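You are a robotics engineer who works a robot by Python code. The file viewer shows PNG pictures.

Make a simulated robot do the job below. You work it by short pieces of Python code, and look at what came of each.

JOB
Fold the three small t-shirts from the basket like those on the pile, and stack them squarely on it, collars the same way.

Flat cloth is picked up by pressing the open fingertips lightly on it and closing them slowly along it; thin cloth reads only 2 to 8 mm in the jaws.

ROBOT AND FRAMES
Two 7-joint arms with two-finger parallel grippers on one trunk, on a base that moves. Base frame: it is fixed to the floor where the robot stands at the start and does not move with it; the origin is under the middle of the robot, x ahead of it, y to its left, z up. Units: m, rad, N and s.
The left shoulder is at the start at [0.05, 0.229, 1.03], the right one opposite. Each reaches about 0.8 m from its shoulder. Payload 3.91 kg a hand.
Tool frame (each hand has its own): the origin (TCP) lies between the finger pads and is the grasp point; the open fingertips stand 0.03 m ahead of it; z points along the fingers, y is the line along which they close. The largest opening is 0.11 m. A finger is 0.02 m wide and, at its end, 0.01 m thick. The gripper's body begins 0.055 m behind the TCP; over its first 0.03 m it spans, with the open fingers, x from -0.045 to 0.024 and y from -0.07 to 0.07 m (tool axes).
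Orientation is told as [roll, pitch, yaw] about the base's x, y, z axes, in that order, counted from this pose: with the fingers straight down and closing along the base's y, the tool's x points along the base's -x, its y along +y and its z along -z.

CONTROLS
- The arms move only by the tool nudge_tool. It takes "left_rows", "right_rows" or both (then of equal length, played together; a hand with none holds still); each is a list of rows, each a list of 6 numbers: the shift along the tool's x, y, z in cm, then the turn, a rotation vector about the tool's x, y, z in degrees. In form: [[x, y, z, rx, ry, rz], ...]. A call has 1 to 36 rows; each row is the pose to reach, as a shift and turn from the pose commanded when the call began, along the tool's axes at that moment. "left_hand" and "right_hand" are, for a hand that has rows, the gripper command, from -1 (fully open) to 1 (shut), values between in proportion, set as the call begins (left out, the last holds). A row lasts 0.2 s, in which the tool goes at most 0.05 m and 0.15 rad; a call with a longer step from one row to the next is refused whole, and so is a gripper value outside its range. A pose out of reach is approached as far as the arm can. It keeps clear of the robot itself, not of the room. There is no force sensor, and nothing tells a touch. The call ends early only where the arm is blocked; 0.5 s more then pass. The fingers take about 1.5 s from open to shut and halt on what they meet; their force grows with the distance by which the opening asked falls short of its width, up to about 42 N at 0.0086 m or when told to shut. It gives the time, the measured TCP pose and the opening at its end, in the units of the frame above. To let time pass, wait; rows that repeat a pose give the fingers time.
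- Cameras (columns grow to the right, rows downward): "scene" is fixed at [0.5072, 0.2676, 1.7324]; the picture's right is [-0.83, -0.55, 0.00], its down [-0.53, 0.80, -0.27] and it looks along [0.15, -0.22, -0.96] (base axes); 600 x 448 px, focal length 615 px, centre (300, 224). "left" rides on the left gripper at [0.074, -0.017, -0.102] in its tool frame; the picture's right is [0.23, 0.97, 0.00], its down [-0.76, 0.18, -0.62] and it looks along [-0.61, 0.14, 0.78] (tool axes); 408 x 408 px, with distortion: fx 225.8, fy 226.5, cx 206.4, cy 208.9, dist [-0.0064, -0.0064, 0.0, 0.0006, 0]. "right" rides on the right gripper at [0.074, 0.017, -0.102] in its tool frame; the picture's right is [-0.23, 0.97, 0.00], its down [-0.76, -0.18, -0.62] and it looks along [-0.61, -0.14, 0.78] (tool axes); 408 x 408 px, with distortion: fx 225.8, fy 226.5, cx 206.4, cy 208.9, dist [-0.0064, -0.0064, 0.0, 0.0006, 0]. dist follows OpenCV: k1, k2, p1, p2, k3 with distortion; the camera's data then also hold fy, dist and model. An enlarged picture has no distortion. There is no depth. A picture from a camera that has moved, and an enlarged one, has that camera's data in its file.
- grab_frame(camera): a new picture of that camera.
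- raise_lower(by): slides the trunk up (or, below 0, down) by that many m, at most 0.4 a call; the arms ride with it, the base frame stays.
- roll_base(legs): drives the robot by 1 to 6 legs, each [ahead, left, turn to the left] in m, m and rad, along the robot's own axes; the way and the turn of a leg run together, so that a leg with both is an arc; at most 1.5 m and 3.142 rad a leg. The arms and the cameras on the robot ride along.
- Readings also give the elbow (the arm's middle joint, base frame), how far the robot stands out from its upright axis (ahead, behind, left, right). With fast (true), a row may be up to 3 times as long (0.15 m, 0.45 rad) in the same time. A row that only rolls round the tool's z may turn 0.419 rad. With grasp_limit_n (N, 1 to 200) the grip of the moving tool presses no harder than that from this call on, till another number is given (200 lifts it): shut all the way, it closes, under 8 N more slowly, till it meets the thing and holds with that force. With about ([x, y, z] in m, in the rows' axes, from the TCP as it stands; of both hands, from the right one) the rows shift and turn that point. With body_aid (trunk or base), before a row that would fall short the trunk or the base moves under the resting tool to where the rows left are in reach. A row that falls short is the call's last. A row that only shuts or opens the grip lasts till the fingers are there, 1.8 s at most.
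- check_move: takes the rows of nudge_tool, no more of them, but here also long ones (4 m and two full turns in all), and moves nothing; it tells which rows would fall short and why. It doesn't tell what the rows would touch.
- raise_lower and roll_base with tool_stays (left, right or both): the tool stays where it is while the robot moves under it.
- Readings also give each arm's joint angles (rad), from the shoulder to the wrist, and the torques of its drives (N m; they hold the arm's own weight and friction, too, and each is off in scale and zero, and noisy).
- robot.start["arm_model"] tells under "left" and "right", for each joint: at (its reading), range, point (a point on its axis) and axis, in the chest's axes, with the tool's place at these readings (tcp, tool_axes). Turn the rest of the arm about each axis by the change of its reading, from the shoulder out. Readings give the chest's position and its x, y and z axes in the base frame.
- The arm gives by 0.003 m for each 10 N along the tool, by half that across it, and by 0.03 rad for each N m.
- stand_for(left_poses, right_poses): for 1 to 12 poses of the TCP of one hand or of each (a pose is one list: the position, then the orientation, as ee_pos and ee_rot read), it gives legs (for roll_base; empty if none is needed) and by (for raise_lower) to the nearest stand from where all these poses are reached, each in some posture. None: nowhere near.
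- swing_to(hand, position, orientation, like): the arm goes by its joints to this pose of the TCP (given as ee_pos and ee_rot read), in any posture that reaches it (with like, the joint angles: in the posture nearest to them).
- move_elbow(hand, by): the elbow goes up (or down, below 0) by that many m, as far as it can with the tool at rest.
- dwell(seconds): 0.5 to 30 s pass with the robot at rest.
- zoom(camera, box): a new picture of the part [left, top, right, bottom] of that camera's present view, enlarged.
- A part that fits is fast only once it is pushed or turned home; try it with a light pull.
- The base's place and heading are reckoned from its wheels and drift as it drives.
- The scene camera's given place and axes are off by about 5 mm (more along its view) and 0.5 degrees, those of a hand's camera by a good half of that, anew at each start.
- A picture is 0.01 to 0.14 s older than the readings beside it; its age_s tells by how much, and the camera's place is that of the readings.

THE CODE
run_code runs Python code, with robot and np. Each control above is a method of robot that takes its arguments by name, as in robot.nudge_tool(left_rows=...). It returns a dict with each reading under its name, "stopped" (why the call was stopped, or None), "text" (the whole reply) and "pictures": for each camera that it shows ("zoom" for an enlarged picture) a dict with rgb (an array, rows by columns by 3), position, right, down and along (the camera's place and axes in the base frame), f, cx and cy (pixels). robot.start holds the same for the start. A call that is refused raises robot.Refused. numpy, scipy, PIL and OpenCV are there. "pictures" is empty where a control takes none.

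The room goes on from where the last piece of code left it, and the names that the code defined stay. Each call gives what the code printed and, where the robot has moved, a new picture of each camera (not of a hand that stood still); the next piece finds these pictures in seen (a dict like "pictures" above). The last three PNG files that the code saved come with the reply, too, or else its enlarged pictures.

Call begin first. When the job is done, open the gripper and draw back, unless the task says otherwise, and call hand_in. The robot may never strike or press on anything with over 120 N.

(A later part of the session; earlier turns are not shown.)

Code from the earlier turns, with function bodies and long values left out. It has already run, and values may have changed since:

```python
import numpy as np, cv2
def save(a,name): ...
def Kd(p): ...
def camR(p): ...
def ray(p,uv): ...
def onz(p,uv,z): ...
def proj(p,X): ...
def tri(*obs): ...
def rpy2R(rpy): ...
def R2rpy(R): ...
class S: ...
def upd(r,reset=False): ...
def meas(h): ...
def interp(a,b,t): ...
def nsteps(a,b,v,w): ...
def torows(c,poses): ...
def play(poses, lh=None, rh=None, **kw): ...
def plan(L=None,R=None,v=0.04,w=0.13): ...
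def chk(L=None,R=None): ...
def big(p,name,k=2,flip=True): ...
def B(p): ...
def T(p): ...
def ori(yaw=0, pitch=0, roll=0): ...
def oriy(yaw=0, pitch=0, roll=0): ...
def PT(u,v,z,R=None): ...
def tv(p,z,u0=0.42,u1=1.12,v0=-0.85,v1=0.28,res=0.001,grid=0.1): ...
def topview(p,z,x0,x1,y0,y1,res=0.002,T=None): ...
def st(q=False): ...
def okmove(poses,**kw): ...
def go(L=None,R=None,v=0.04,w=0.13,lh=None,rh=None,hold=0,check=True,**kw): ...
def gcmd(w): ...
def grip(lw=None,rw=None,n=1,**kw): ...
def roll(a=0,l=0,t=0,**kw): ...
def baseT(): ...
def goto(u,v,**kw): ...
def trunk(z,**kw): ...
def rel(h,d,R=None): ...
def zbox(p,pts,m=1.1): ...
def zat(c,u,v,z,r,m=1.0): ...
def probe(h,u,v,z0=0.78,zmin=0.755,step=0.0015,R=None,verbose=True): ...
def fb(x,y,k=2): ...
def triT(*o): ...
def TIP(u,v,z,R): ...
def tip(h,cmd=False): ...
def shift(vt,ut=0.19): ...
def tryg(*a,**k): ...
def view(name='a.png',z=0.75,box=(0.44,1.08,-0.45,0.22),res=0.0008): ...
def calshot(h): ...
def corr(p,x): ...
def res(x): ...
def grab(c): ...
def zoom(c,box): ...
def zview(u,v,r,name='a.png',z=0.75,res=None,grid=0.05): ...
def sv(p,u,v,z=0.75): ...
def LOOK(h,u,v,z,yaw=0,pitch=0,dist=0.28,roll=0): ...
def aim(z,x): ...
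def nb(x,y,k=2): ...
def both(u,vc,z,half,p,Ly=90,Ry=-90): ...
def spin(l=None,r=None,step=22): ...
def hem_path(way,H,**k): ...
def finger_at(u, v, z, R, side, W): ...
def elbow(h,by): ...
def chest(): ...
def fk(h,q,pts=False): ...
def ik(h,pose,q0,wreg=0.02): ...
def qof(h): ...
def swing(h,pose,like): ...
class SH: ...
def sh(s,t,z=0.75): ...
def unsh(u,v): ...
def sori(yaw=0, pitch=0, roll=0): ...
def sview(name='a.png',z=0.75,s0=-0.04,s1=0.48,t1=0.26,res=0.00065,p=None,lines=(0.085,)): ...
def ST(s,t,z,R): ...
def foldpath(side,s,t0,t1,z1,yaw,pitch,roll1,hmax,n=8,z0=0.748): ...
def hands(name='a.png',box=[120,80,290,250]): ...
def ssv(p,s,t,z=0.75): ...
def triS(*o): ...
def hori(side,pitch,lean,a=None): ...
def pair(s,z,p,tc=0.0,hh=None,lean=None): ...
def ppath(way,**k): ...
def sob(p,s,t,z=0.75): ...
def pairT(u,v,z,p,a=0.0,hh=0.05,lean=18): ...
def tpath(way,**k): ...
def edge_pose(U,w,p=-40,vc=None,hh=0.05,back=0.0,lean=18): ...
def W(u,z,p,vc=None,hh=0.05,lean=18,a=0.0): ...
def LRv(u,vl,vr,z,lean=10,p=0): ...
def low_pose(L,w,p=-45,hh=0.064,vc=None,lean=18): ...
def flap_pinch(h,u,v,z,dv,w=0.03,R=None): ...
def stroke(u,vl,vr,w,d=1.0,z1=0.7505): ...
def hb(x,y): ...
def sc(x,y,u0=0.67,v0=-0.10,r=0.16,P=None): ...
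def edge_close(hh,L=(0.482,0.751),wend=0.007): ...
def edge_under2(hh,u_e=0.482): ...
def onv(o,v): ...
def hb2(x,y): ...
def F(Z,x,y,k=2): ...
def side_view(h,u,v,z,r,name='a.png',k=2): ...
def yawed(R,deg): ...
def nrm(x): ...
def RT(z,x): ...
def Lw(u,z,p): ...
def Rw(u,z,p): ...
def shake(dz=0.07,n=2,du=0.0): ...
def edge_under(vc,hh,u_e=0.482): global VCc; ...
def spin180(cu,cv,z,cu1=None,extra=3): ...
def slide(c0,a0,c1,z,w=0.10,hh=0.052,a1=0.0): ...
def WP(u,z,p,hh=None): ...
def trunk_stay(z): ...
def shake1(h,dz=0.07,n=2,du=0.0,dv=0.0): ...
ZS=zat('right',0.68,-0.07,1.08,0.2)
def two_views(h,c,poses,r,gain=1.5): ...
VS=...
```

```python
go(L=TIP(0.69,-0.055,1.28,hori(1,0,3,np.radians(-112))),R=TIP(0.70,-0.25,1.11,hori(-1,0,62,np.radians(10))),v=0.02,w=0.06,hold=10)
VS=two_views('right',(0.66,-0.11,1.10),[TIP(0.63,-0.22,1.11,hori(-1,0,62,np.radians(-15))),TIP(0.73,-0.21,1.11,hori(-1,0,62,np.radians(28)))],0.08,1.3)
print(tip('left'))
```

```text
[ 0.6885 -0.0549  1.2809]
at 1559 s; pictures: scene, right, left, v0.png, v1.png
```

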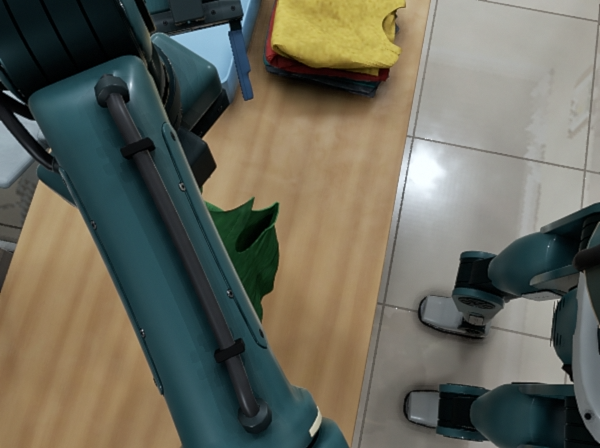

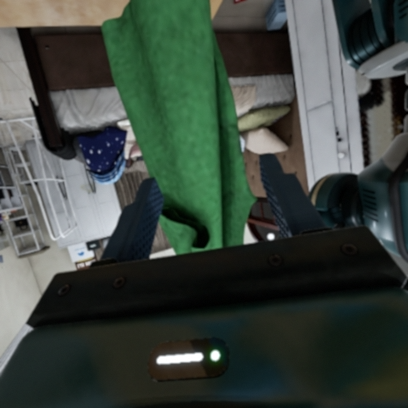

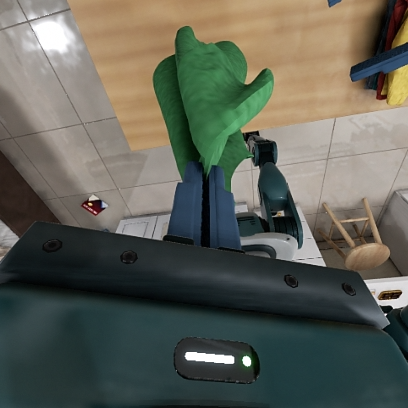

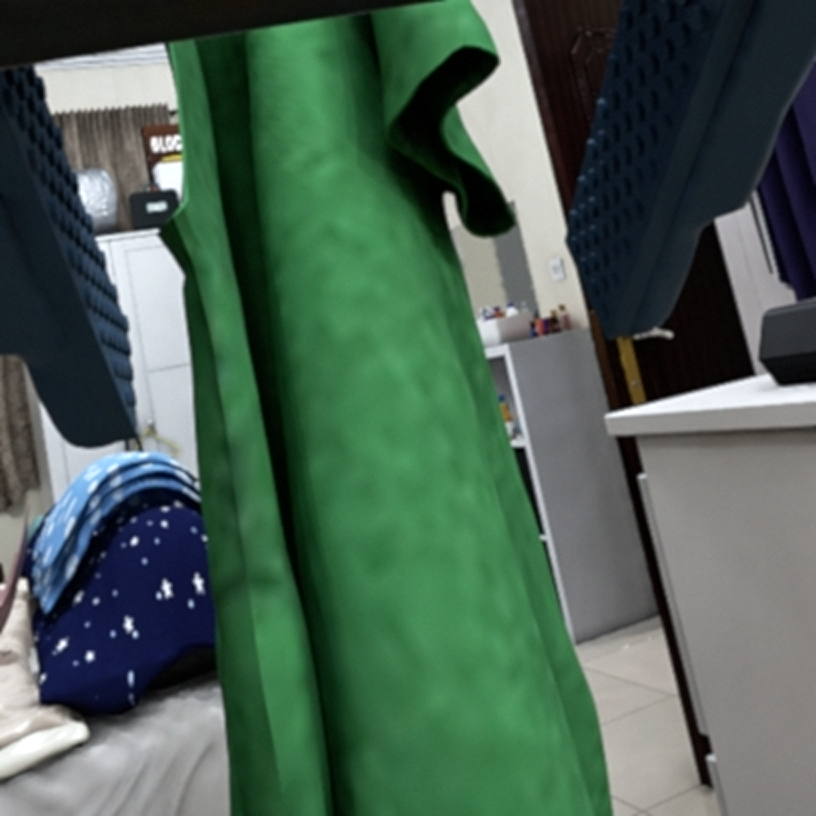

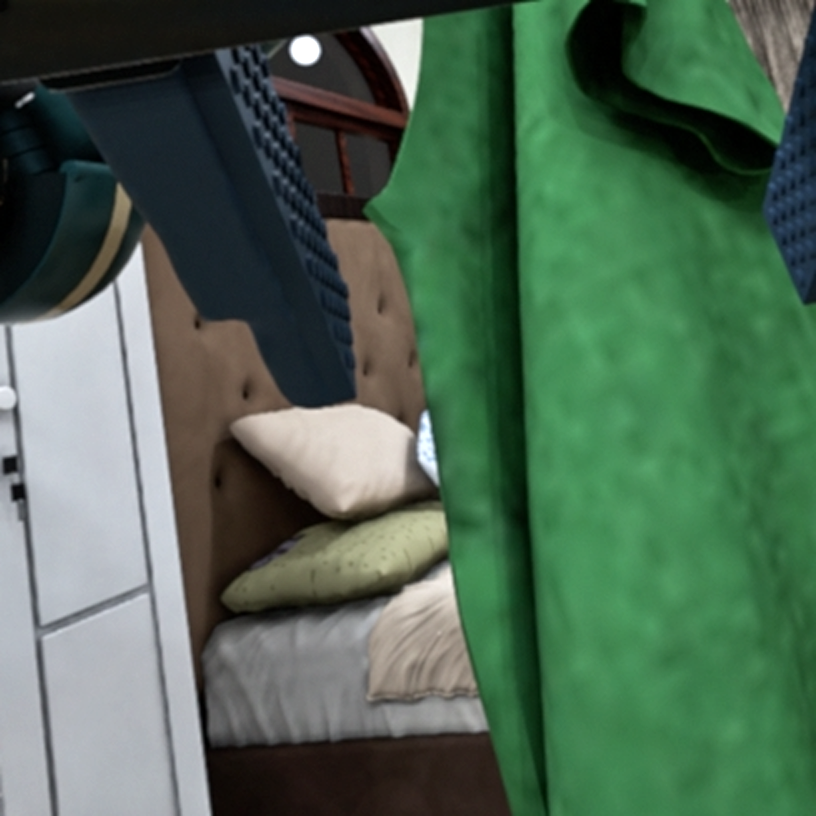

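```python
print(triT(F(VS[0],160,232),F(VS[1],365,210)))
print(triT(F(VS[0],247,585),F(VS[1],452,527)))
print(triT(F(VS[0],290,580),F(VS[1],510,520)))
Zs=zat('scene',0.66,-0.08,1.10,0.08); save(np.clip(Zs['rgb']*1.6,0,255).astype(np.uint8),'s.png')
```

```text
(array([ 0.6255, -0.0979,  1.1555]), [0.0023, 0.0023])
(array([ 0.6331, -0.0922,  1.0617]), [0.0, 0.0])
(array([ 0.6468, -0.0823,  1.0589]), [0.0007, 0.0007])
at 1560 s; pictures: s.png
```

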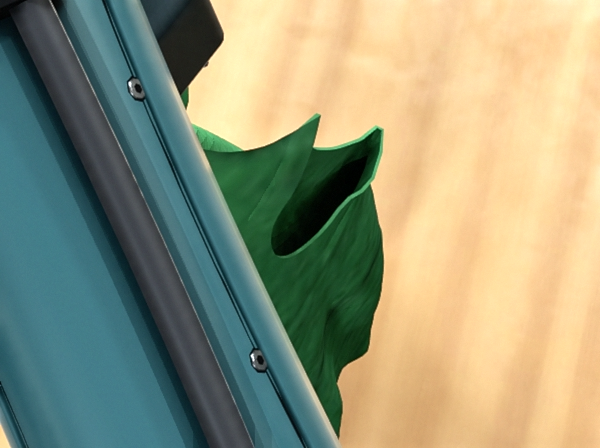

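```python
RR=hori(-1,0,84,np.radians(-18))
go(R=TIP(0.613,-0.155,1.072,RR),v=0.025,w=0.10,rh=gcmd(0.034),hold=5)
go(R=TIP(0.629,-0.102,1.067,RR),v=0.012,hold=3)
def gz(h,box,g=1.5):
    Z=zoom(h,box); return Z,np.clip(cv2.resize(Z['rgb'][::-1,::-1],None,fx=2,fy=2,interpolation=cv2.INTER_CUBIC)*g,0,255).astype(np.uint8)
Z,a=gz('right',[126,90,286,250]); save(a,'a.png')
Zs=zat('scene',0.64,-0.09,1.07,0.07); save(np.clip(Zs['rgb']*1.5,0,255).astype(np.uint8),'s.png'); print(tip('right'))
```

```text
[ 0.6302 -0.1012  1.069 ]
at 1564 s; pictures: scene, right, a.png, s.png
```

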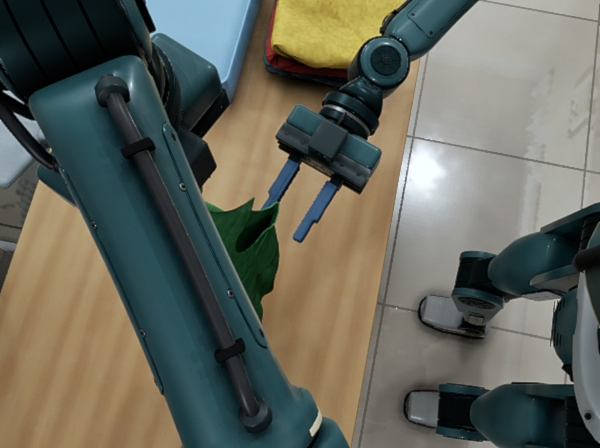

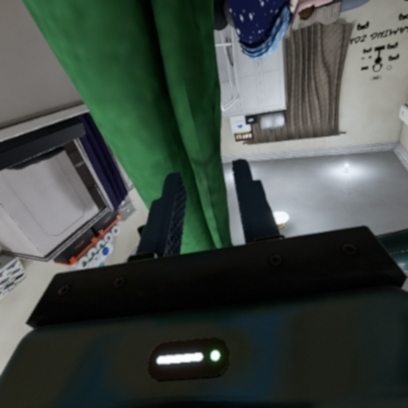

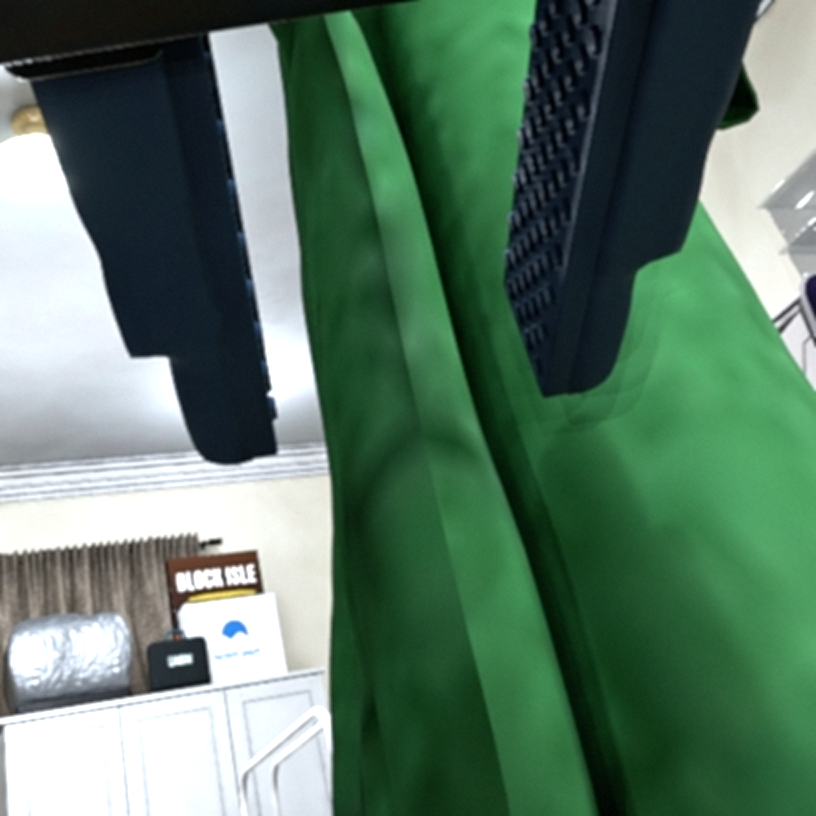

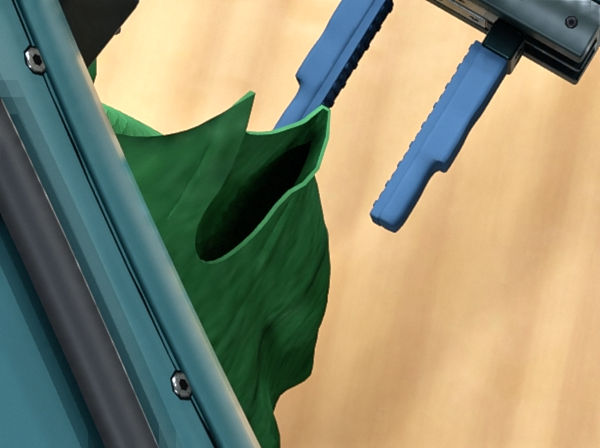

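```python
go(R=TIP(0.638,-0.074,1.064,RR),v=0.008,hold=3)
Z,a=gz('right',[126,90,286,250])
go(R=TIP(0.638,-0.074,1.064,RR),rh=1,hold=6,grasp_limit_n=20); print(S.last['right_grip_width'])
go(R=TIP(0.63,-0.11,1.085,RR),v=0.012,hold=3); print(S.last['right_grip_width'])
Z,b=gz('right',[126,90,286,250]); save(np.hstack([a,b]),'a.png')
```

```text
0.0024
0.0024
at 1571 s; pictures: scene, right, a.png
```

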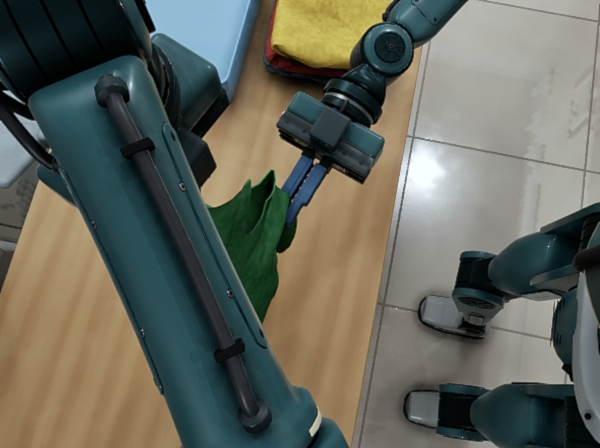

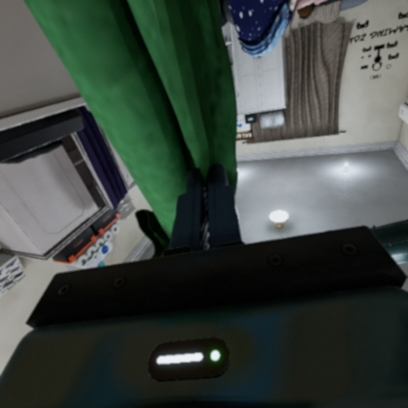

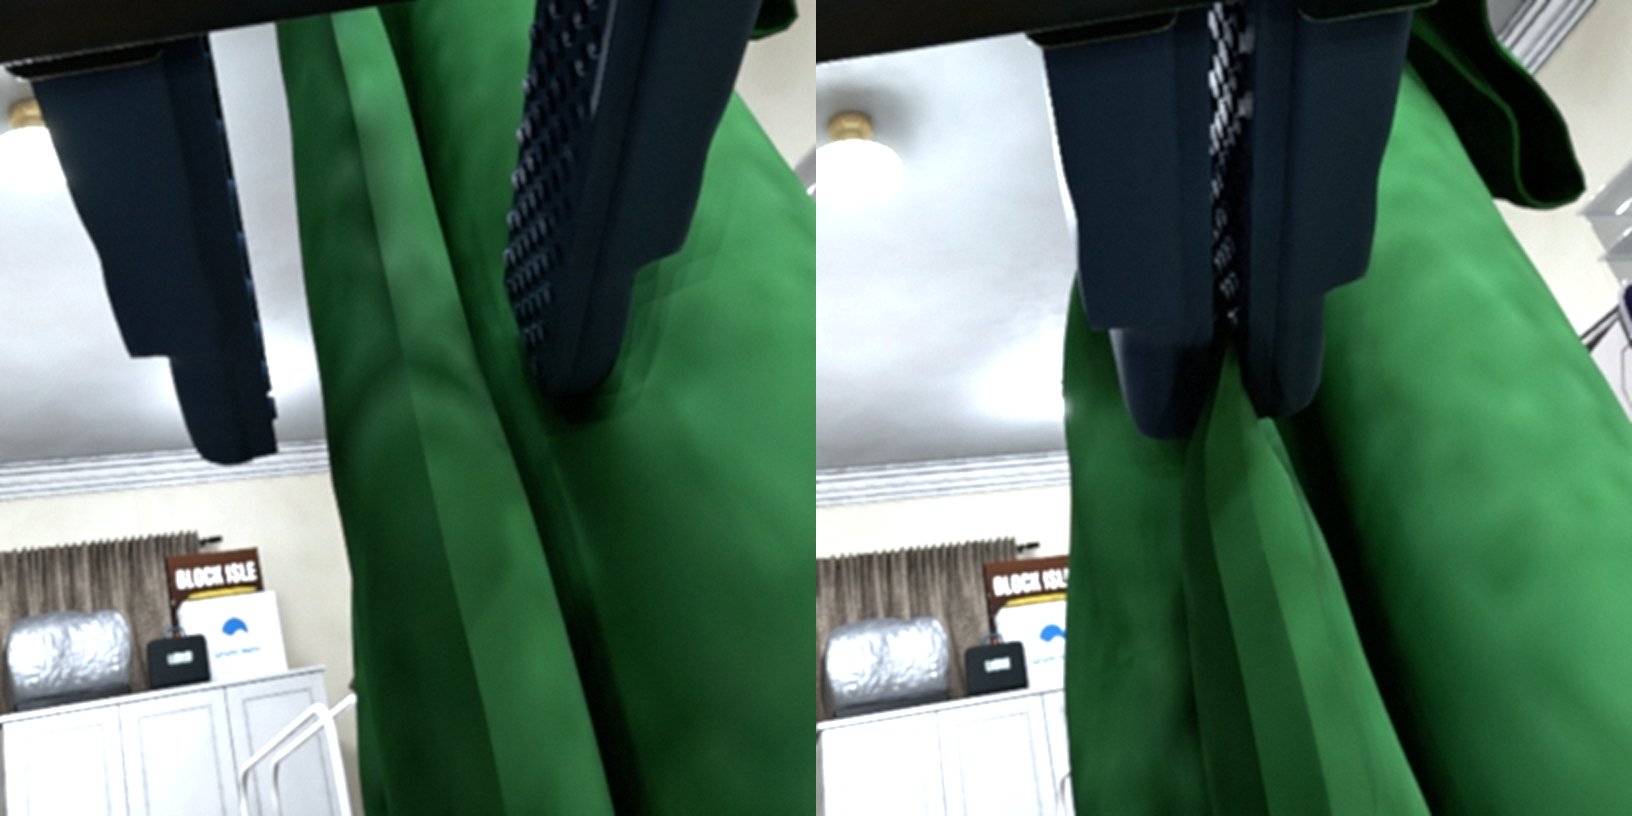

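```python
go(L=[TIP(0.69,-0.02,1.26,hori(1,0,10,np.radians(-55))),TIP(0.70,0.008,1.24,hori(1,0,18,0))],R=[TIP(0.66,-0.18,1.15,hori(-1,0,52,np.radians(-9))),TIP(0.70,-0.208,1.24,hori(-1,0,18,0))],v=0.02,w=0.09,hold=6)
print(tip('left'),tip('right'),S.last['left_grip_width'],S.last['right_grip_width'])
ZL,ZR=hands('h.png',[60,0,350,290])
```

```text
[0.699  0.0084 1.2401] [ 0.6986 -0.2089  1.2408] 0.0022 0.0024
at 1579 s; pictures: scene, right, left, h.png
```

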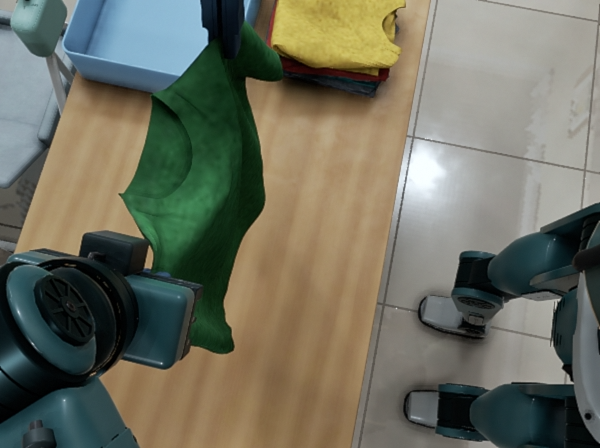

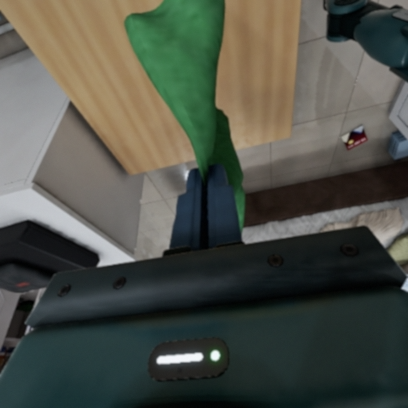

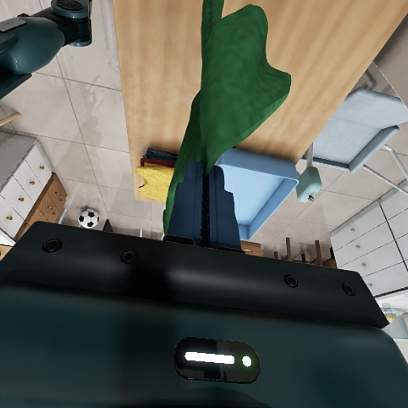

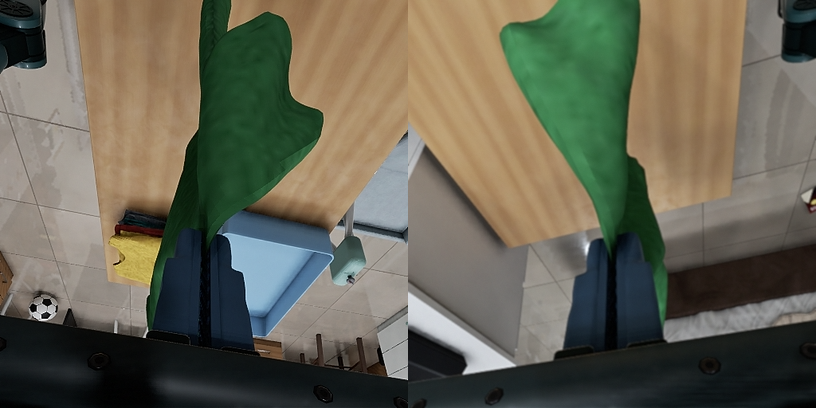

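```python
VCc=-0.10
ims=[]
for hh in (0.116,0.122):
    tpath([W(0.70,1.24,0,hh=hh)],v=0.004,hold=5)
    Zs=zat('scene',0.70,-0.10,1.2,0.11); ims.append(np.clip(Zs['rgb']*1.4,0,255).astype(np.uint8))
    print(tip('left'),tip('right'),S.last['left_grip_width'],S.last['right_grip_width'])
save(np.hstack(ims),'s.png')
```

```text
[0.7001 0.0149 1.2414] [ 0.6994 -0.2156  1.2423] 0.0022 0.0024
[0.6998 0.0222 1.241 ] [ 0.6996 -0.2211  1.2412] 0.0022 0.0024
at 1585 s; pictures: scene, right, left, s.png
```

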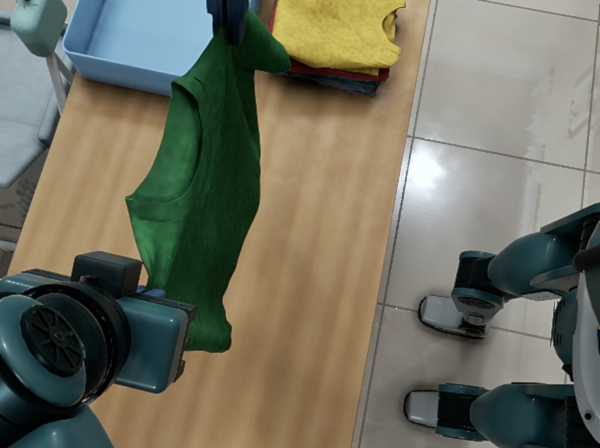

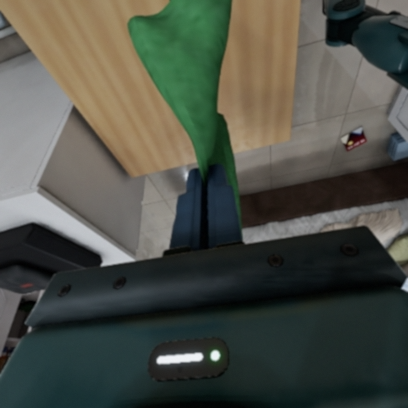

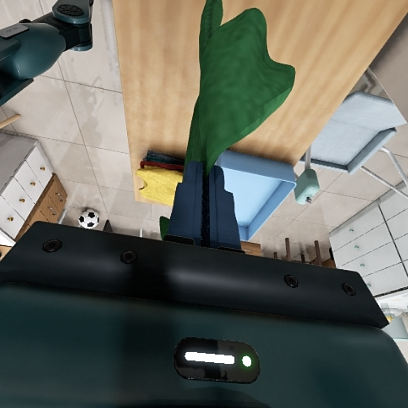

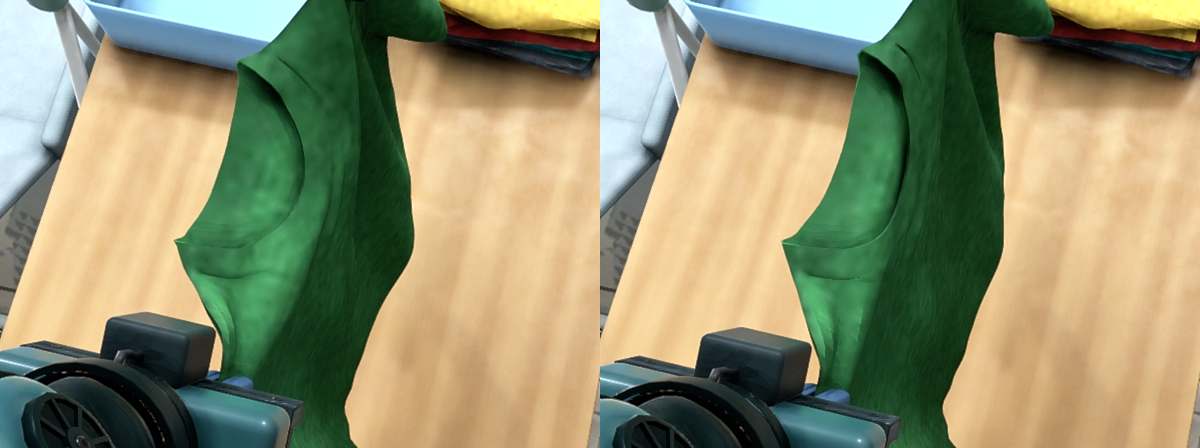

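```python
HG=0.127
tpath([W(0.70,1.24,0,hh=HG)],v=0.004,hold=2)
shake(0.05,2)
lay=[W(0.955,1.165,-48,hh=HG),W(0.90,1.125,-44,hh=HG),W(0.80,1.035,-38,hh=HG),W(0.68,0.92,-30,hh=HG),W(0.585,0.82,-25,hh=HG),W(0.545,0.775,-23,hh=HG),W(0.53,0.756,-22,hh=HG)]
tpath([W(0.82,1.24,-25,hh=HG),W(0.955,1.22,-48,hh=HG)],v=0.025,hold=10)
print(tip('left'),tip('right'),S.last['left_grip_width'],S.last['right_grip_width'],S.last['chest position'])
LR=[pairT(*w) for w in lay]; chk(L=[a for a,b in LR],R=[b for a,b in LR])
```

```text
[0.9549 0.0273 1.2212] [ 0.9533 -0.2249  1.2213] 0.0022 0.0026 [0.2148, -0.0326, 1.2746]
every row is in reach
at 1594 s; pictures: scene, right, left
```

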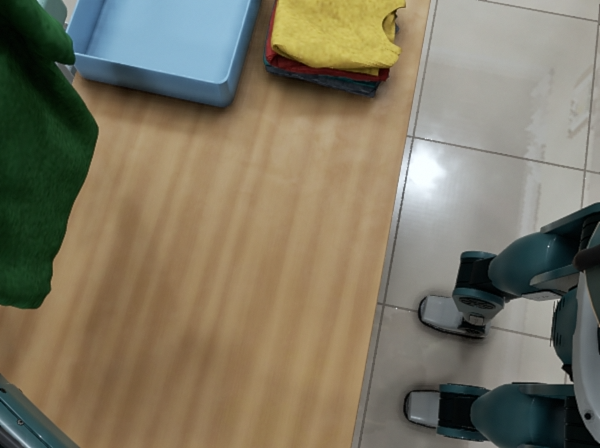

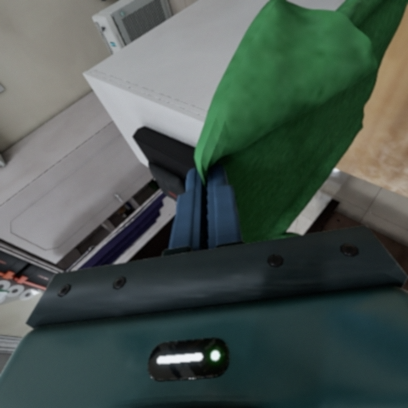

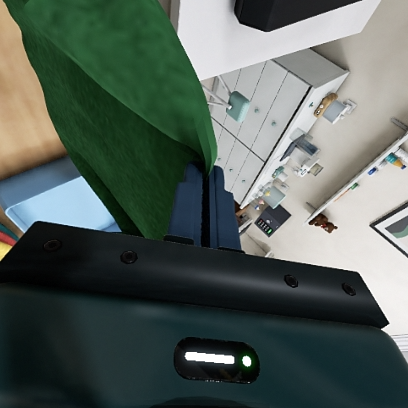

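```python
lay=[W(0.955,1.165,-48,hh=HG),W(0.90,1.125,-44,hh=HG),W(0.80,1.035,-40,hh=HG),W(0.68,0.92,-38,hh=HG),W(0.585,0.82,-40,hh=HG),W(0.545,0.778,-42,hh=HG),W(0.533,0.758,-42,hh=HG)]
LR=[pairT(*w) for w in lay]; chk(L=[a for a,b in LR],R=[b for a,b in LR])
tpath(lay,v=0.046,hold=3)
print(tip('left'),tip('right'),S.last['left_grip_width'],S.last['right_grip_width'])
Z=zview(0.73,-0.10,0.27,'z1.png',0.745)
```

```text
every row is in reach
[0.5348 0.0264 0.7577] [ 0.5347 -0.2253  0.7568] 0.0022 0.0026
at 1600 s; pictures: scene, right, left, z1.png
```

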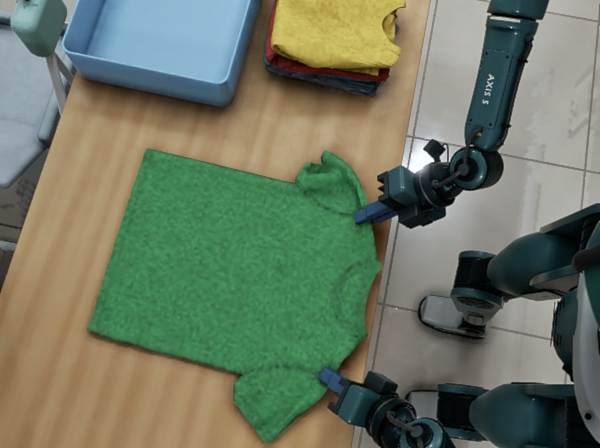

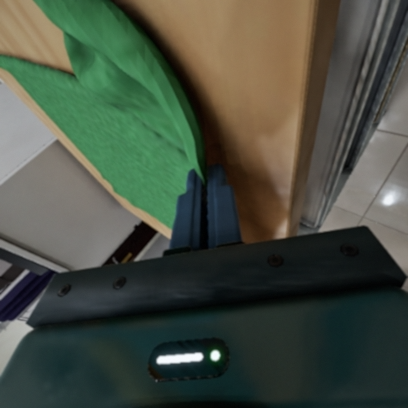

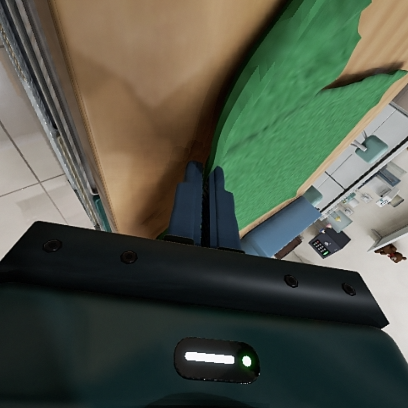

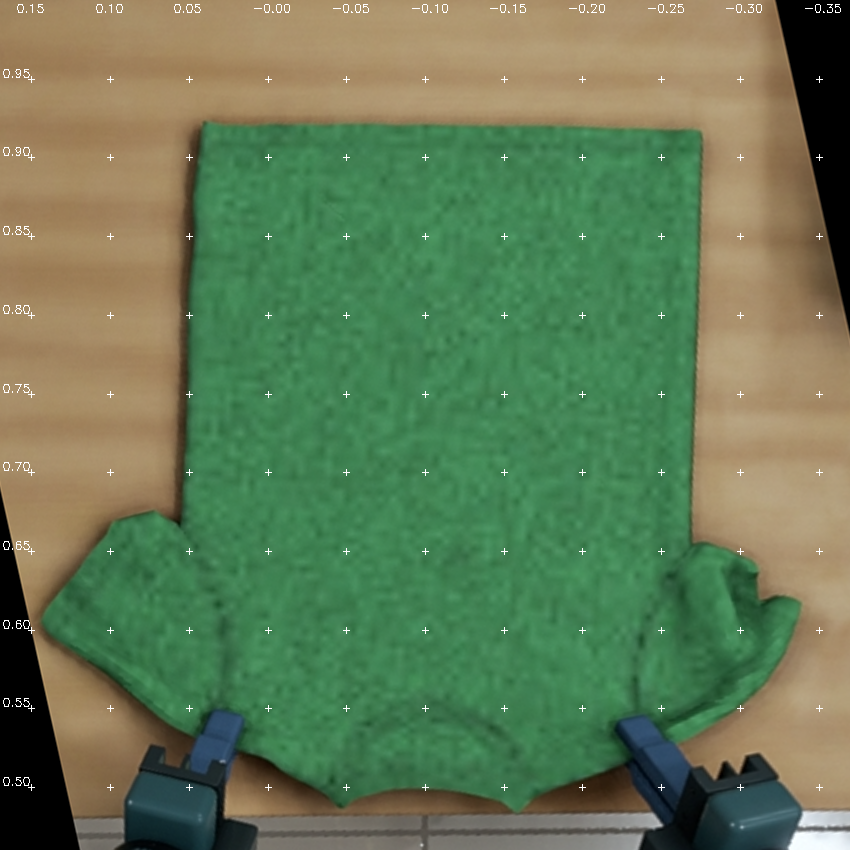

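```python
tpath([W(0.533,0.761,-42,hh=HG)],v=0.004,lh=gcmd(0.02),rh=gcmd(0.02),hold=4)
tpath([W(0.512,0.763,-42,hh=HG+0.006),W(0.49,0.768,-38,hh=HG+0.012),W(0.48,0.80,-25,hh=HG+0.02)],v=0.012,hold=1)
tpath([W(0.50,0.90,-5,hh=0.24)],v=0.04,hold=1)
SH.O=np.array([0.487,-0.104]); SH.a=np.radians(-1.2)
p=sview('a.png',z=0.745)
```

```text
at 1605 s; pictures: scene, right, left, a.png
```

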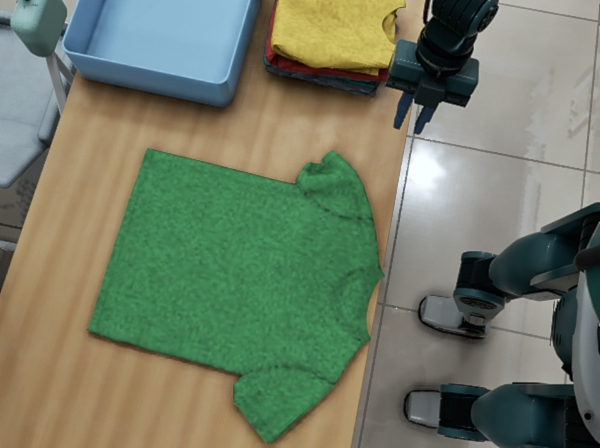

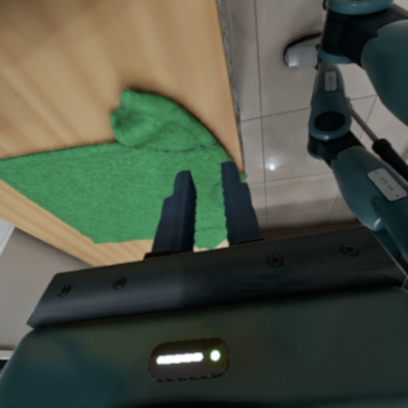

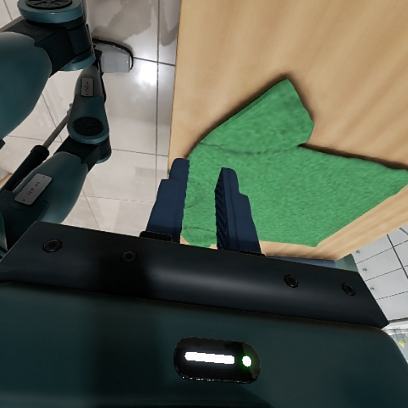

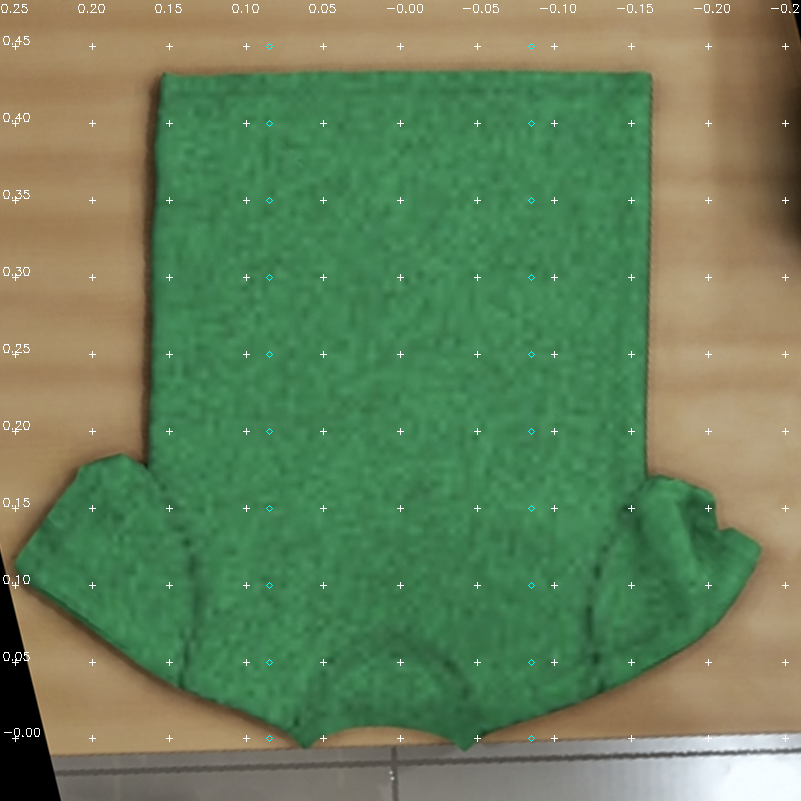

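```python
SH.O=np.array([0.484,-0.097]); SH.a=np.radians(-2.4)
trunk_stay(1.10)
go(R=ST(0.12,-0.215,0.82,hori(-1,0,15)),v=0.035,hold=2,rh=gcmd(0.03))
ZR=zat('right',*sh(0.125,-0.20,0.75),0.06); save(cv2.resize(ZR['rgb'],None,fx=2,fy=2,interpolation=cv2.INTER_CUBIC),'b.png')
print(tip('right'))
```

```text
None [0.2157, -0.0317, 1.0996] [0.4992 0.1386 0.9029] [ 0.5004 -0.3371  0.901 ]
[ 0.5954 -0.3139  0.8193]
at 1610 s; pictures: scene, right, b.png
```

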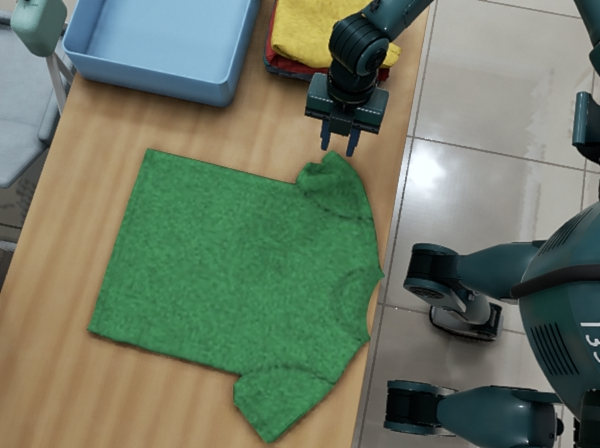

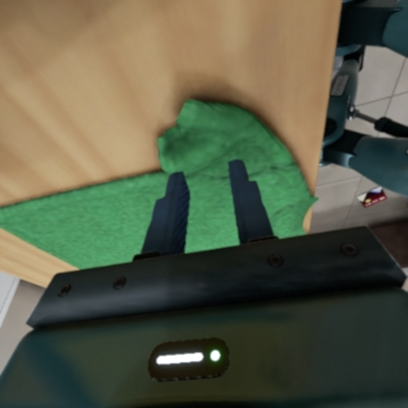

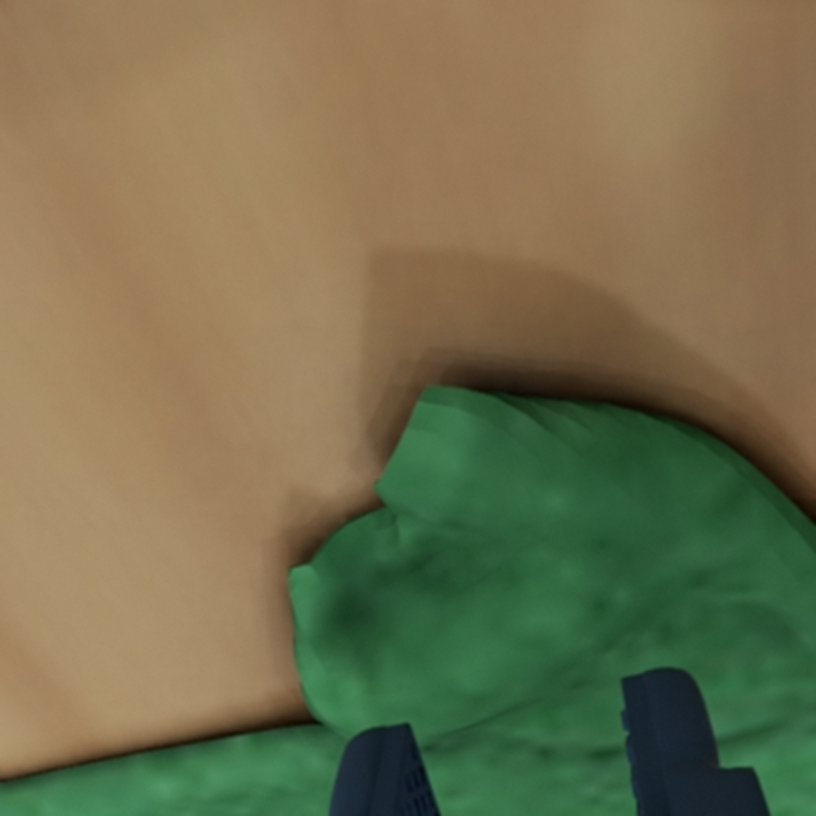

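```python
def toS(P):
    d=np.array(P[:2])-SH.O; c,n=np.cos(SH.a),np.sin(SH.a); return np.array([c*d[0]+n*d[1],-n*d[0]+c*d[1]])
print([np.round(toS(T(onz(ZR,(x/2,y/2),0.752))),3) for x,y in [(428,386),(376,487),(290,570),(315,720),(660,415)]])
Rs=hori(-1,0,15,SH.a+np.radians(30))
go(R=ST(0.112,-0.217,0.775,Rs),v=0.025,hold=1)
go(R=ST(0.112,-0.217,0.7435,Rs),v=0.008,hold=1); print(tip('right'))
go(R=ST(0.112,-0.217,0.7435,Rs),rh=1,hold=5,grasp_limit_n=15); print(S.last['right_grip_width'])
Rs2=hori(-1,0,15,SH.a+np.radians(22))
go(R=[ST(0.105,-0.217,0.775,Rs),ST(0.088,-0.225,0.765,Rs2),ST(0.088,-0.228,0.749,Rs2)],v=0.008,hold=2)
p=sview('a.png',z=0.745,s1=0.25)
```

```text
[array([ 0.127, -0.228]), array([ 0.142, -0.213]), array([ 0.164, -0.2  ]), array([ 0.174, -0.162]), array([ 0.089, -0.213])]
[ 0.5865 -0.3162  0.7437]
0.003
at 1618 s; pictures: scene, right, a.png
```

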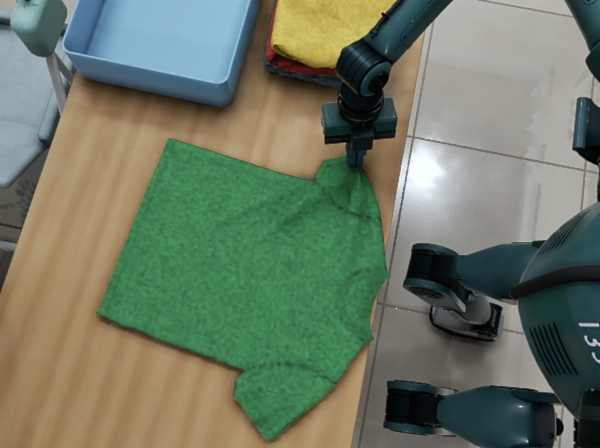

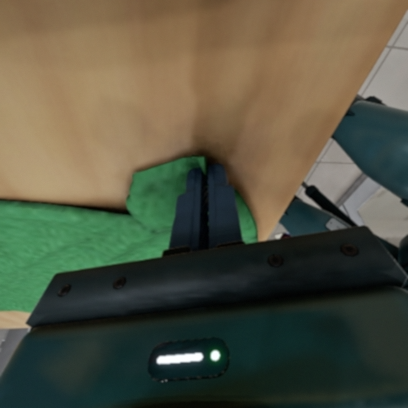

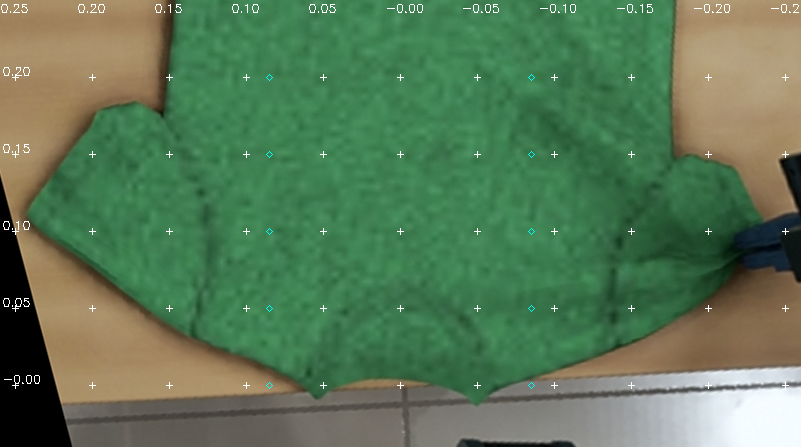

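```python
go(R=ST(0.090,-0.226,0.749,Rs2),rh=gcmd(0.025),hold=3)
go(R=[ST(0.088,-0.24,0.78,Rs2),TIP(0.52,-0.35,0.92,hori(-1,0,15,0))],v=0.025,hold=1)
SH.O=np.array([0.476,-0.094]); SH.a=np.radians(-6.0)
p=sview('a.png',z=0.745)
```

```text
at 1621 s; pictures: scene, right, a.png
```

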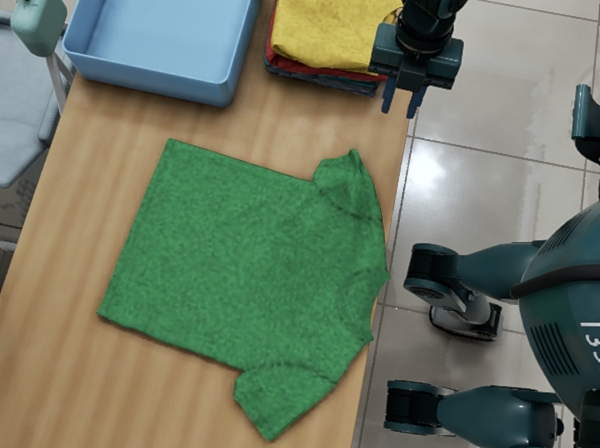

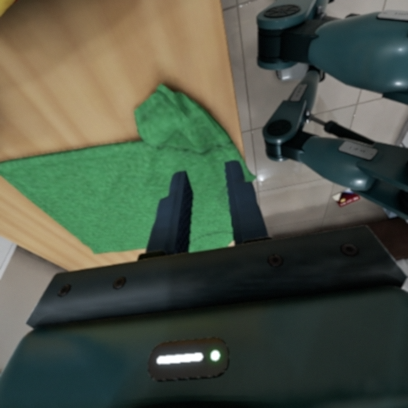

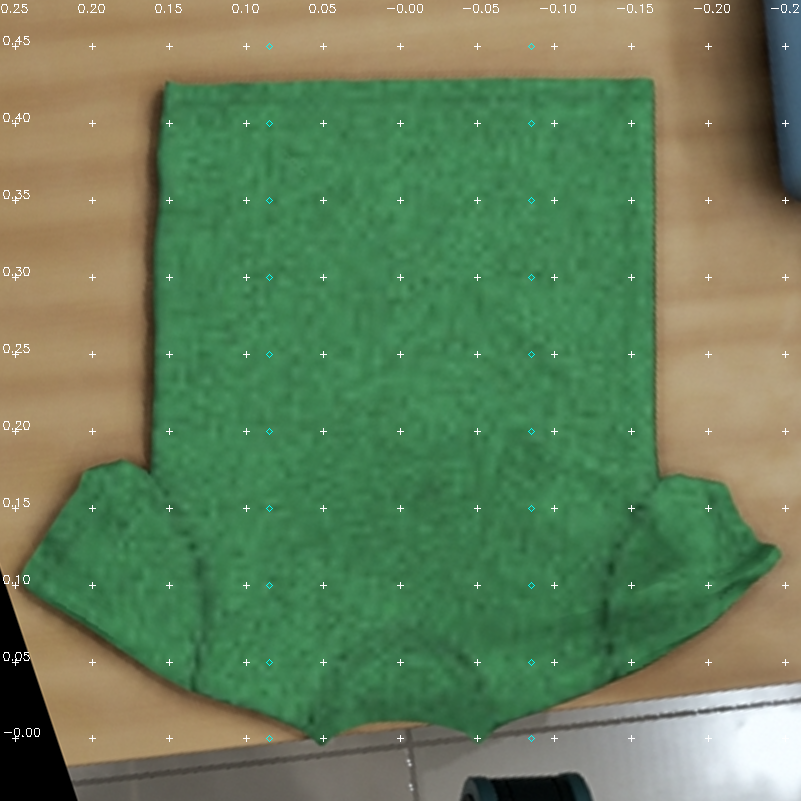

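```python
SH.O=np.array([0.473,-0.094]); SH.a=np.radians(-6.6)
trunk_stay(1.08)
go(R=[TIP(0.68,-0.31,0.90,ori(135,-15)),ST(0.385,-0.151,0.80,sori(180,-30,0))],L=[TIP(0.52,0.05,0.90,ori(-45,0)),TIP(0.53,-0.05,0.88,ori(-6,0))],v=0.04,w=0.14,rh=gcmd(0.03),lh=gcmd(0.034),hold=1,grasp_limit_n=200)
go(R=ST(0.385,-0.151,0.765,sori(180,-30,0)),L=[ST(0.072,-0.174,0.82,sori(0,0,0)),ST(0.072,-0.174,0.765,sori(0,0,0))],v=0.035,hold=2)
print(tip('left'),tip('right'),toS(tip('left')),toS(tip('right')))
ZL,ZR=hands('h.png',[110,70,310,270])
```

```text
None [0.2158, -0.0322, 1.0824] [0.4991 0.14   0.9027] [ 0.5192 -0.3488  0.922 ]
[ 0.5244 -0.2755  0.7679] [ 0.8369 -0.2867  0.7678] [ 0.0719 -0.1744] [ 0.3836 -0.1496]
at 1627 s; pictures: scene, right, left, h.png
```

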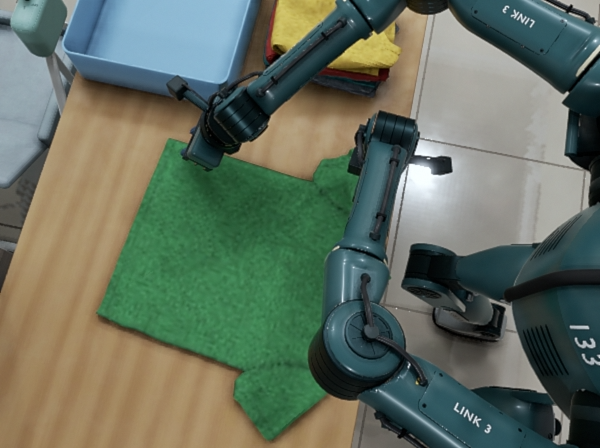

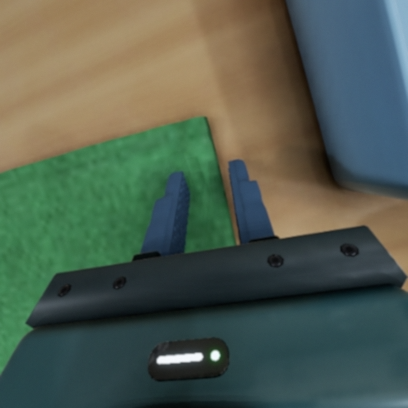

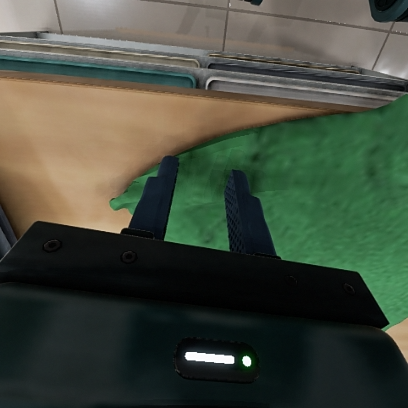

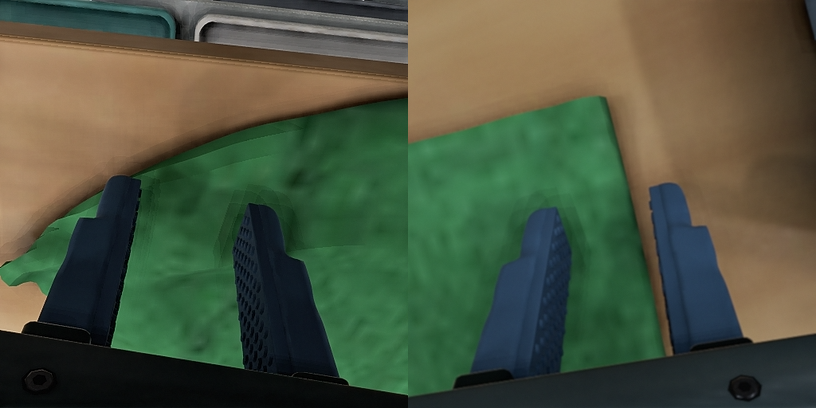

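```python
print('corner',toS(T(onz(ZR,(196,97),0.743))),toS(T(onz(ZR,(245,260),0.743))),'armhole top',toS(T(onz(ZL,(300,117),0.743))),toS(T(onz(ZL,(150,168),0.743))))
go(R=ST(0.386,-0.152,0.745,sori(180,-30,0)),L=ST(0.072,-0.174,0.7425,sori(0,0,0)),v=0.007,hold=2)
print(tip('left'),tip('right'))
go(R=[ST(0.386,-0.152+0.0025*k,0.745,sori(180,-30,0)) for k in (1,2,3,4)],L=[ST(0.072,-0.174+0.0025*k,0.7425,sori(0,0,0)) for k in (1,2,3,4)],lh=1,rh=1,hold=3,grasp_limit_n=15)
print(S.last['left_grip_width'],S.last['right_grip_width'])
go(R=ST(0.388,-0.138,0.762,sori(180,-30,0)),L=ST(0.071,-0.158,0.762,sori(0,0,0)),v=0.008,hold=2)
print(S.last['left_grip_width'],S.last['right_grip_width'])
ZL,ZR=hands('h.png',[90,50,330,290])
```

```text
corner [ 0.4259 -0.1543] [ 0.3636 -0.1609] armhole top [ 0.0427 -0.145 ] [ 0.0729 -0.1914]
[ 0.5261 -0.2765  0.7442] [ 0.8392 -0.2892  0.7471]
0.0064 0.0024
0.0 0.002
at 1632 s; pictures: scene, right, left, h.png
```

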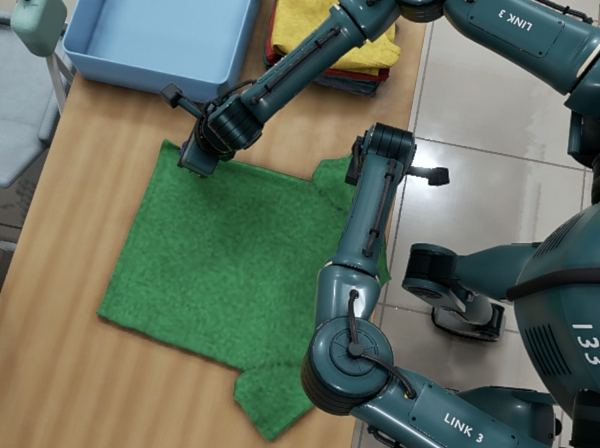

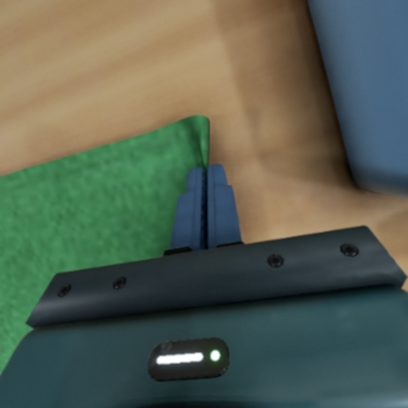

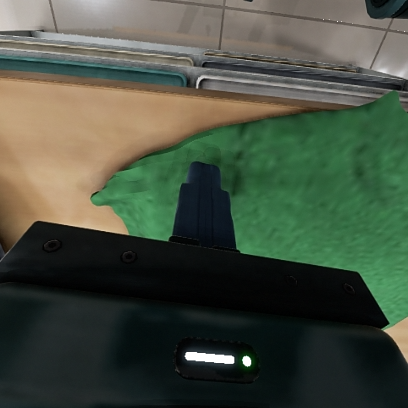

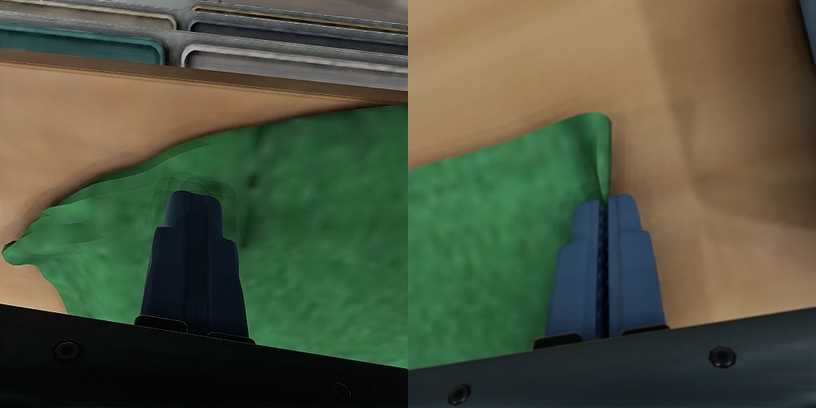

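```python
go(L=ST(0.075,-0.172,0.765,sori(0,0,0)),v=0.01,lh=gcmd(0.036),hold=4,grasp_limit_n=200)
Zl=zoom('left',[90,50,330,290]); a=Zl['rgb'].copy()
go(L=ST(0.075,-0.172,0.7405,sori(0,0,0)),v=0.006,hold=3); print(tip('left'))
Zl=zoom('left',[90,50,330,290]); b=Zl['rgb'].copy()
go(L=[ST(0.075,-0.172+0.002*k,0.7405,sori(0,0,0)) for k in (1,2,3,4)],lh=1,hold=5,grasp_limit_n=15); print(S.last['left_grip_width'],tip('left'))
Zl=zoom('left',[90,50,330,290]); c=Zl['rgb'].copy()
go(L=ST(0.074,-0.158,0.762,sori(0,0,0)),v=0.006,hold=2)
print(S.last['left_grip_width'],S.last['right_grip_width'])
Zl=zoom('left',[90,50,330,290]); save(np.hstack([a,b,c,Zl['rgb']]),'h.png')
```

```text
[ 0.5292 -0.2749  0.7422]
0.0026 [ 0.5312 -0.2656  0.743 ]
0.0026 0.002
at 1638 s; pictures: scene, left, h.png
```

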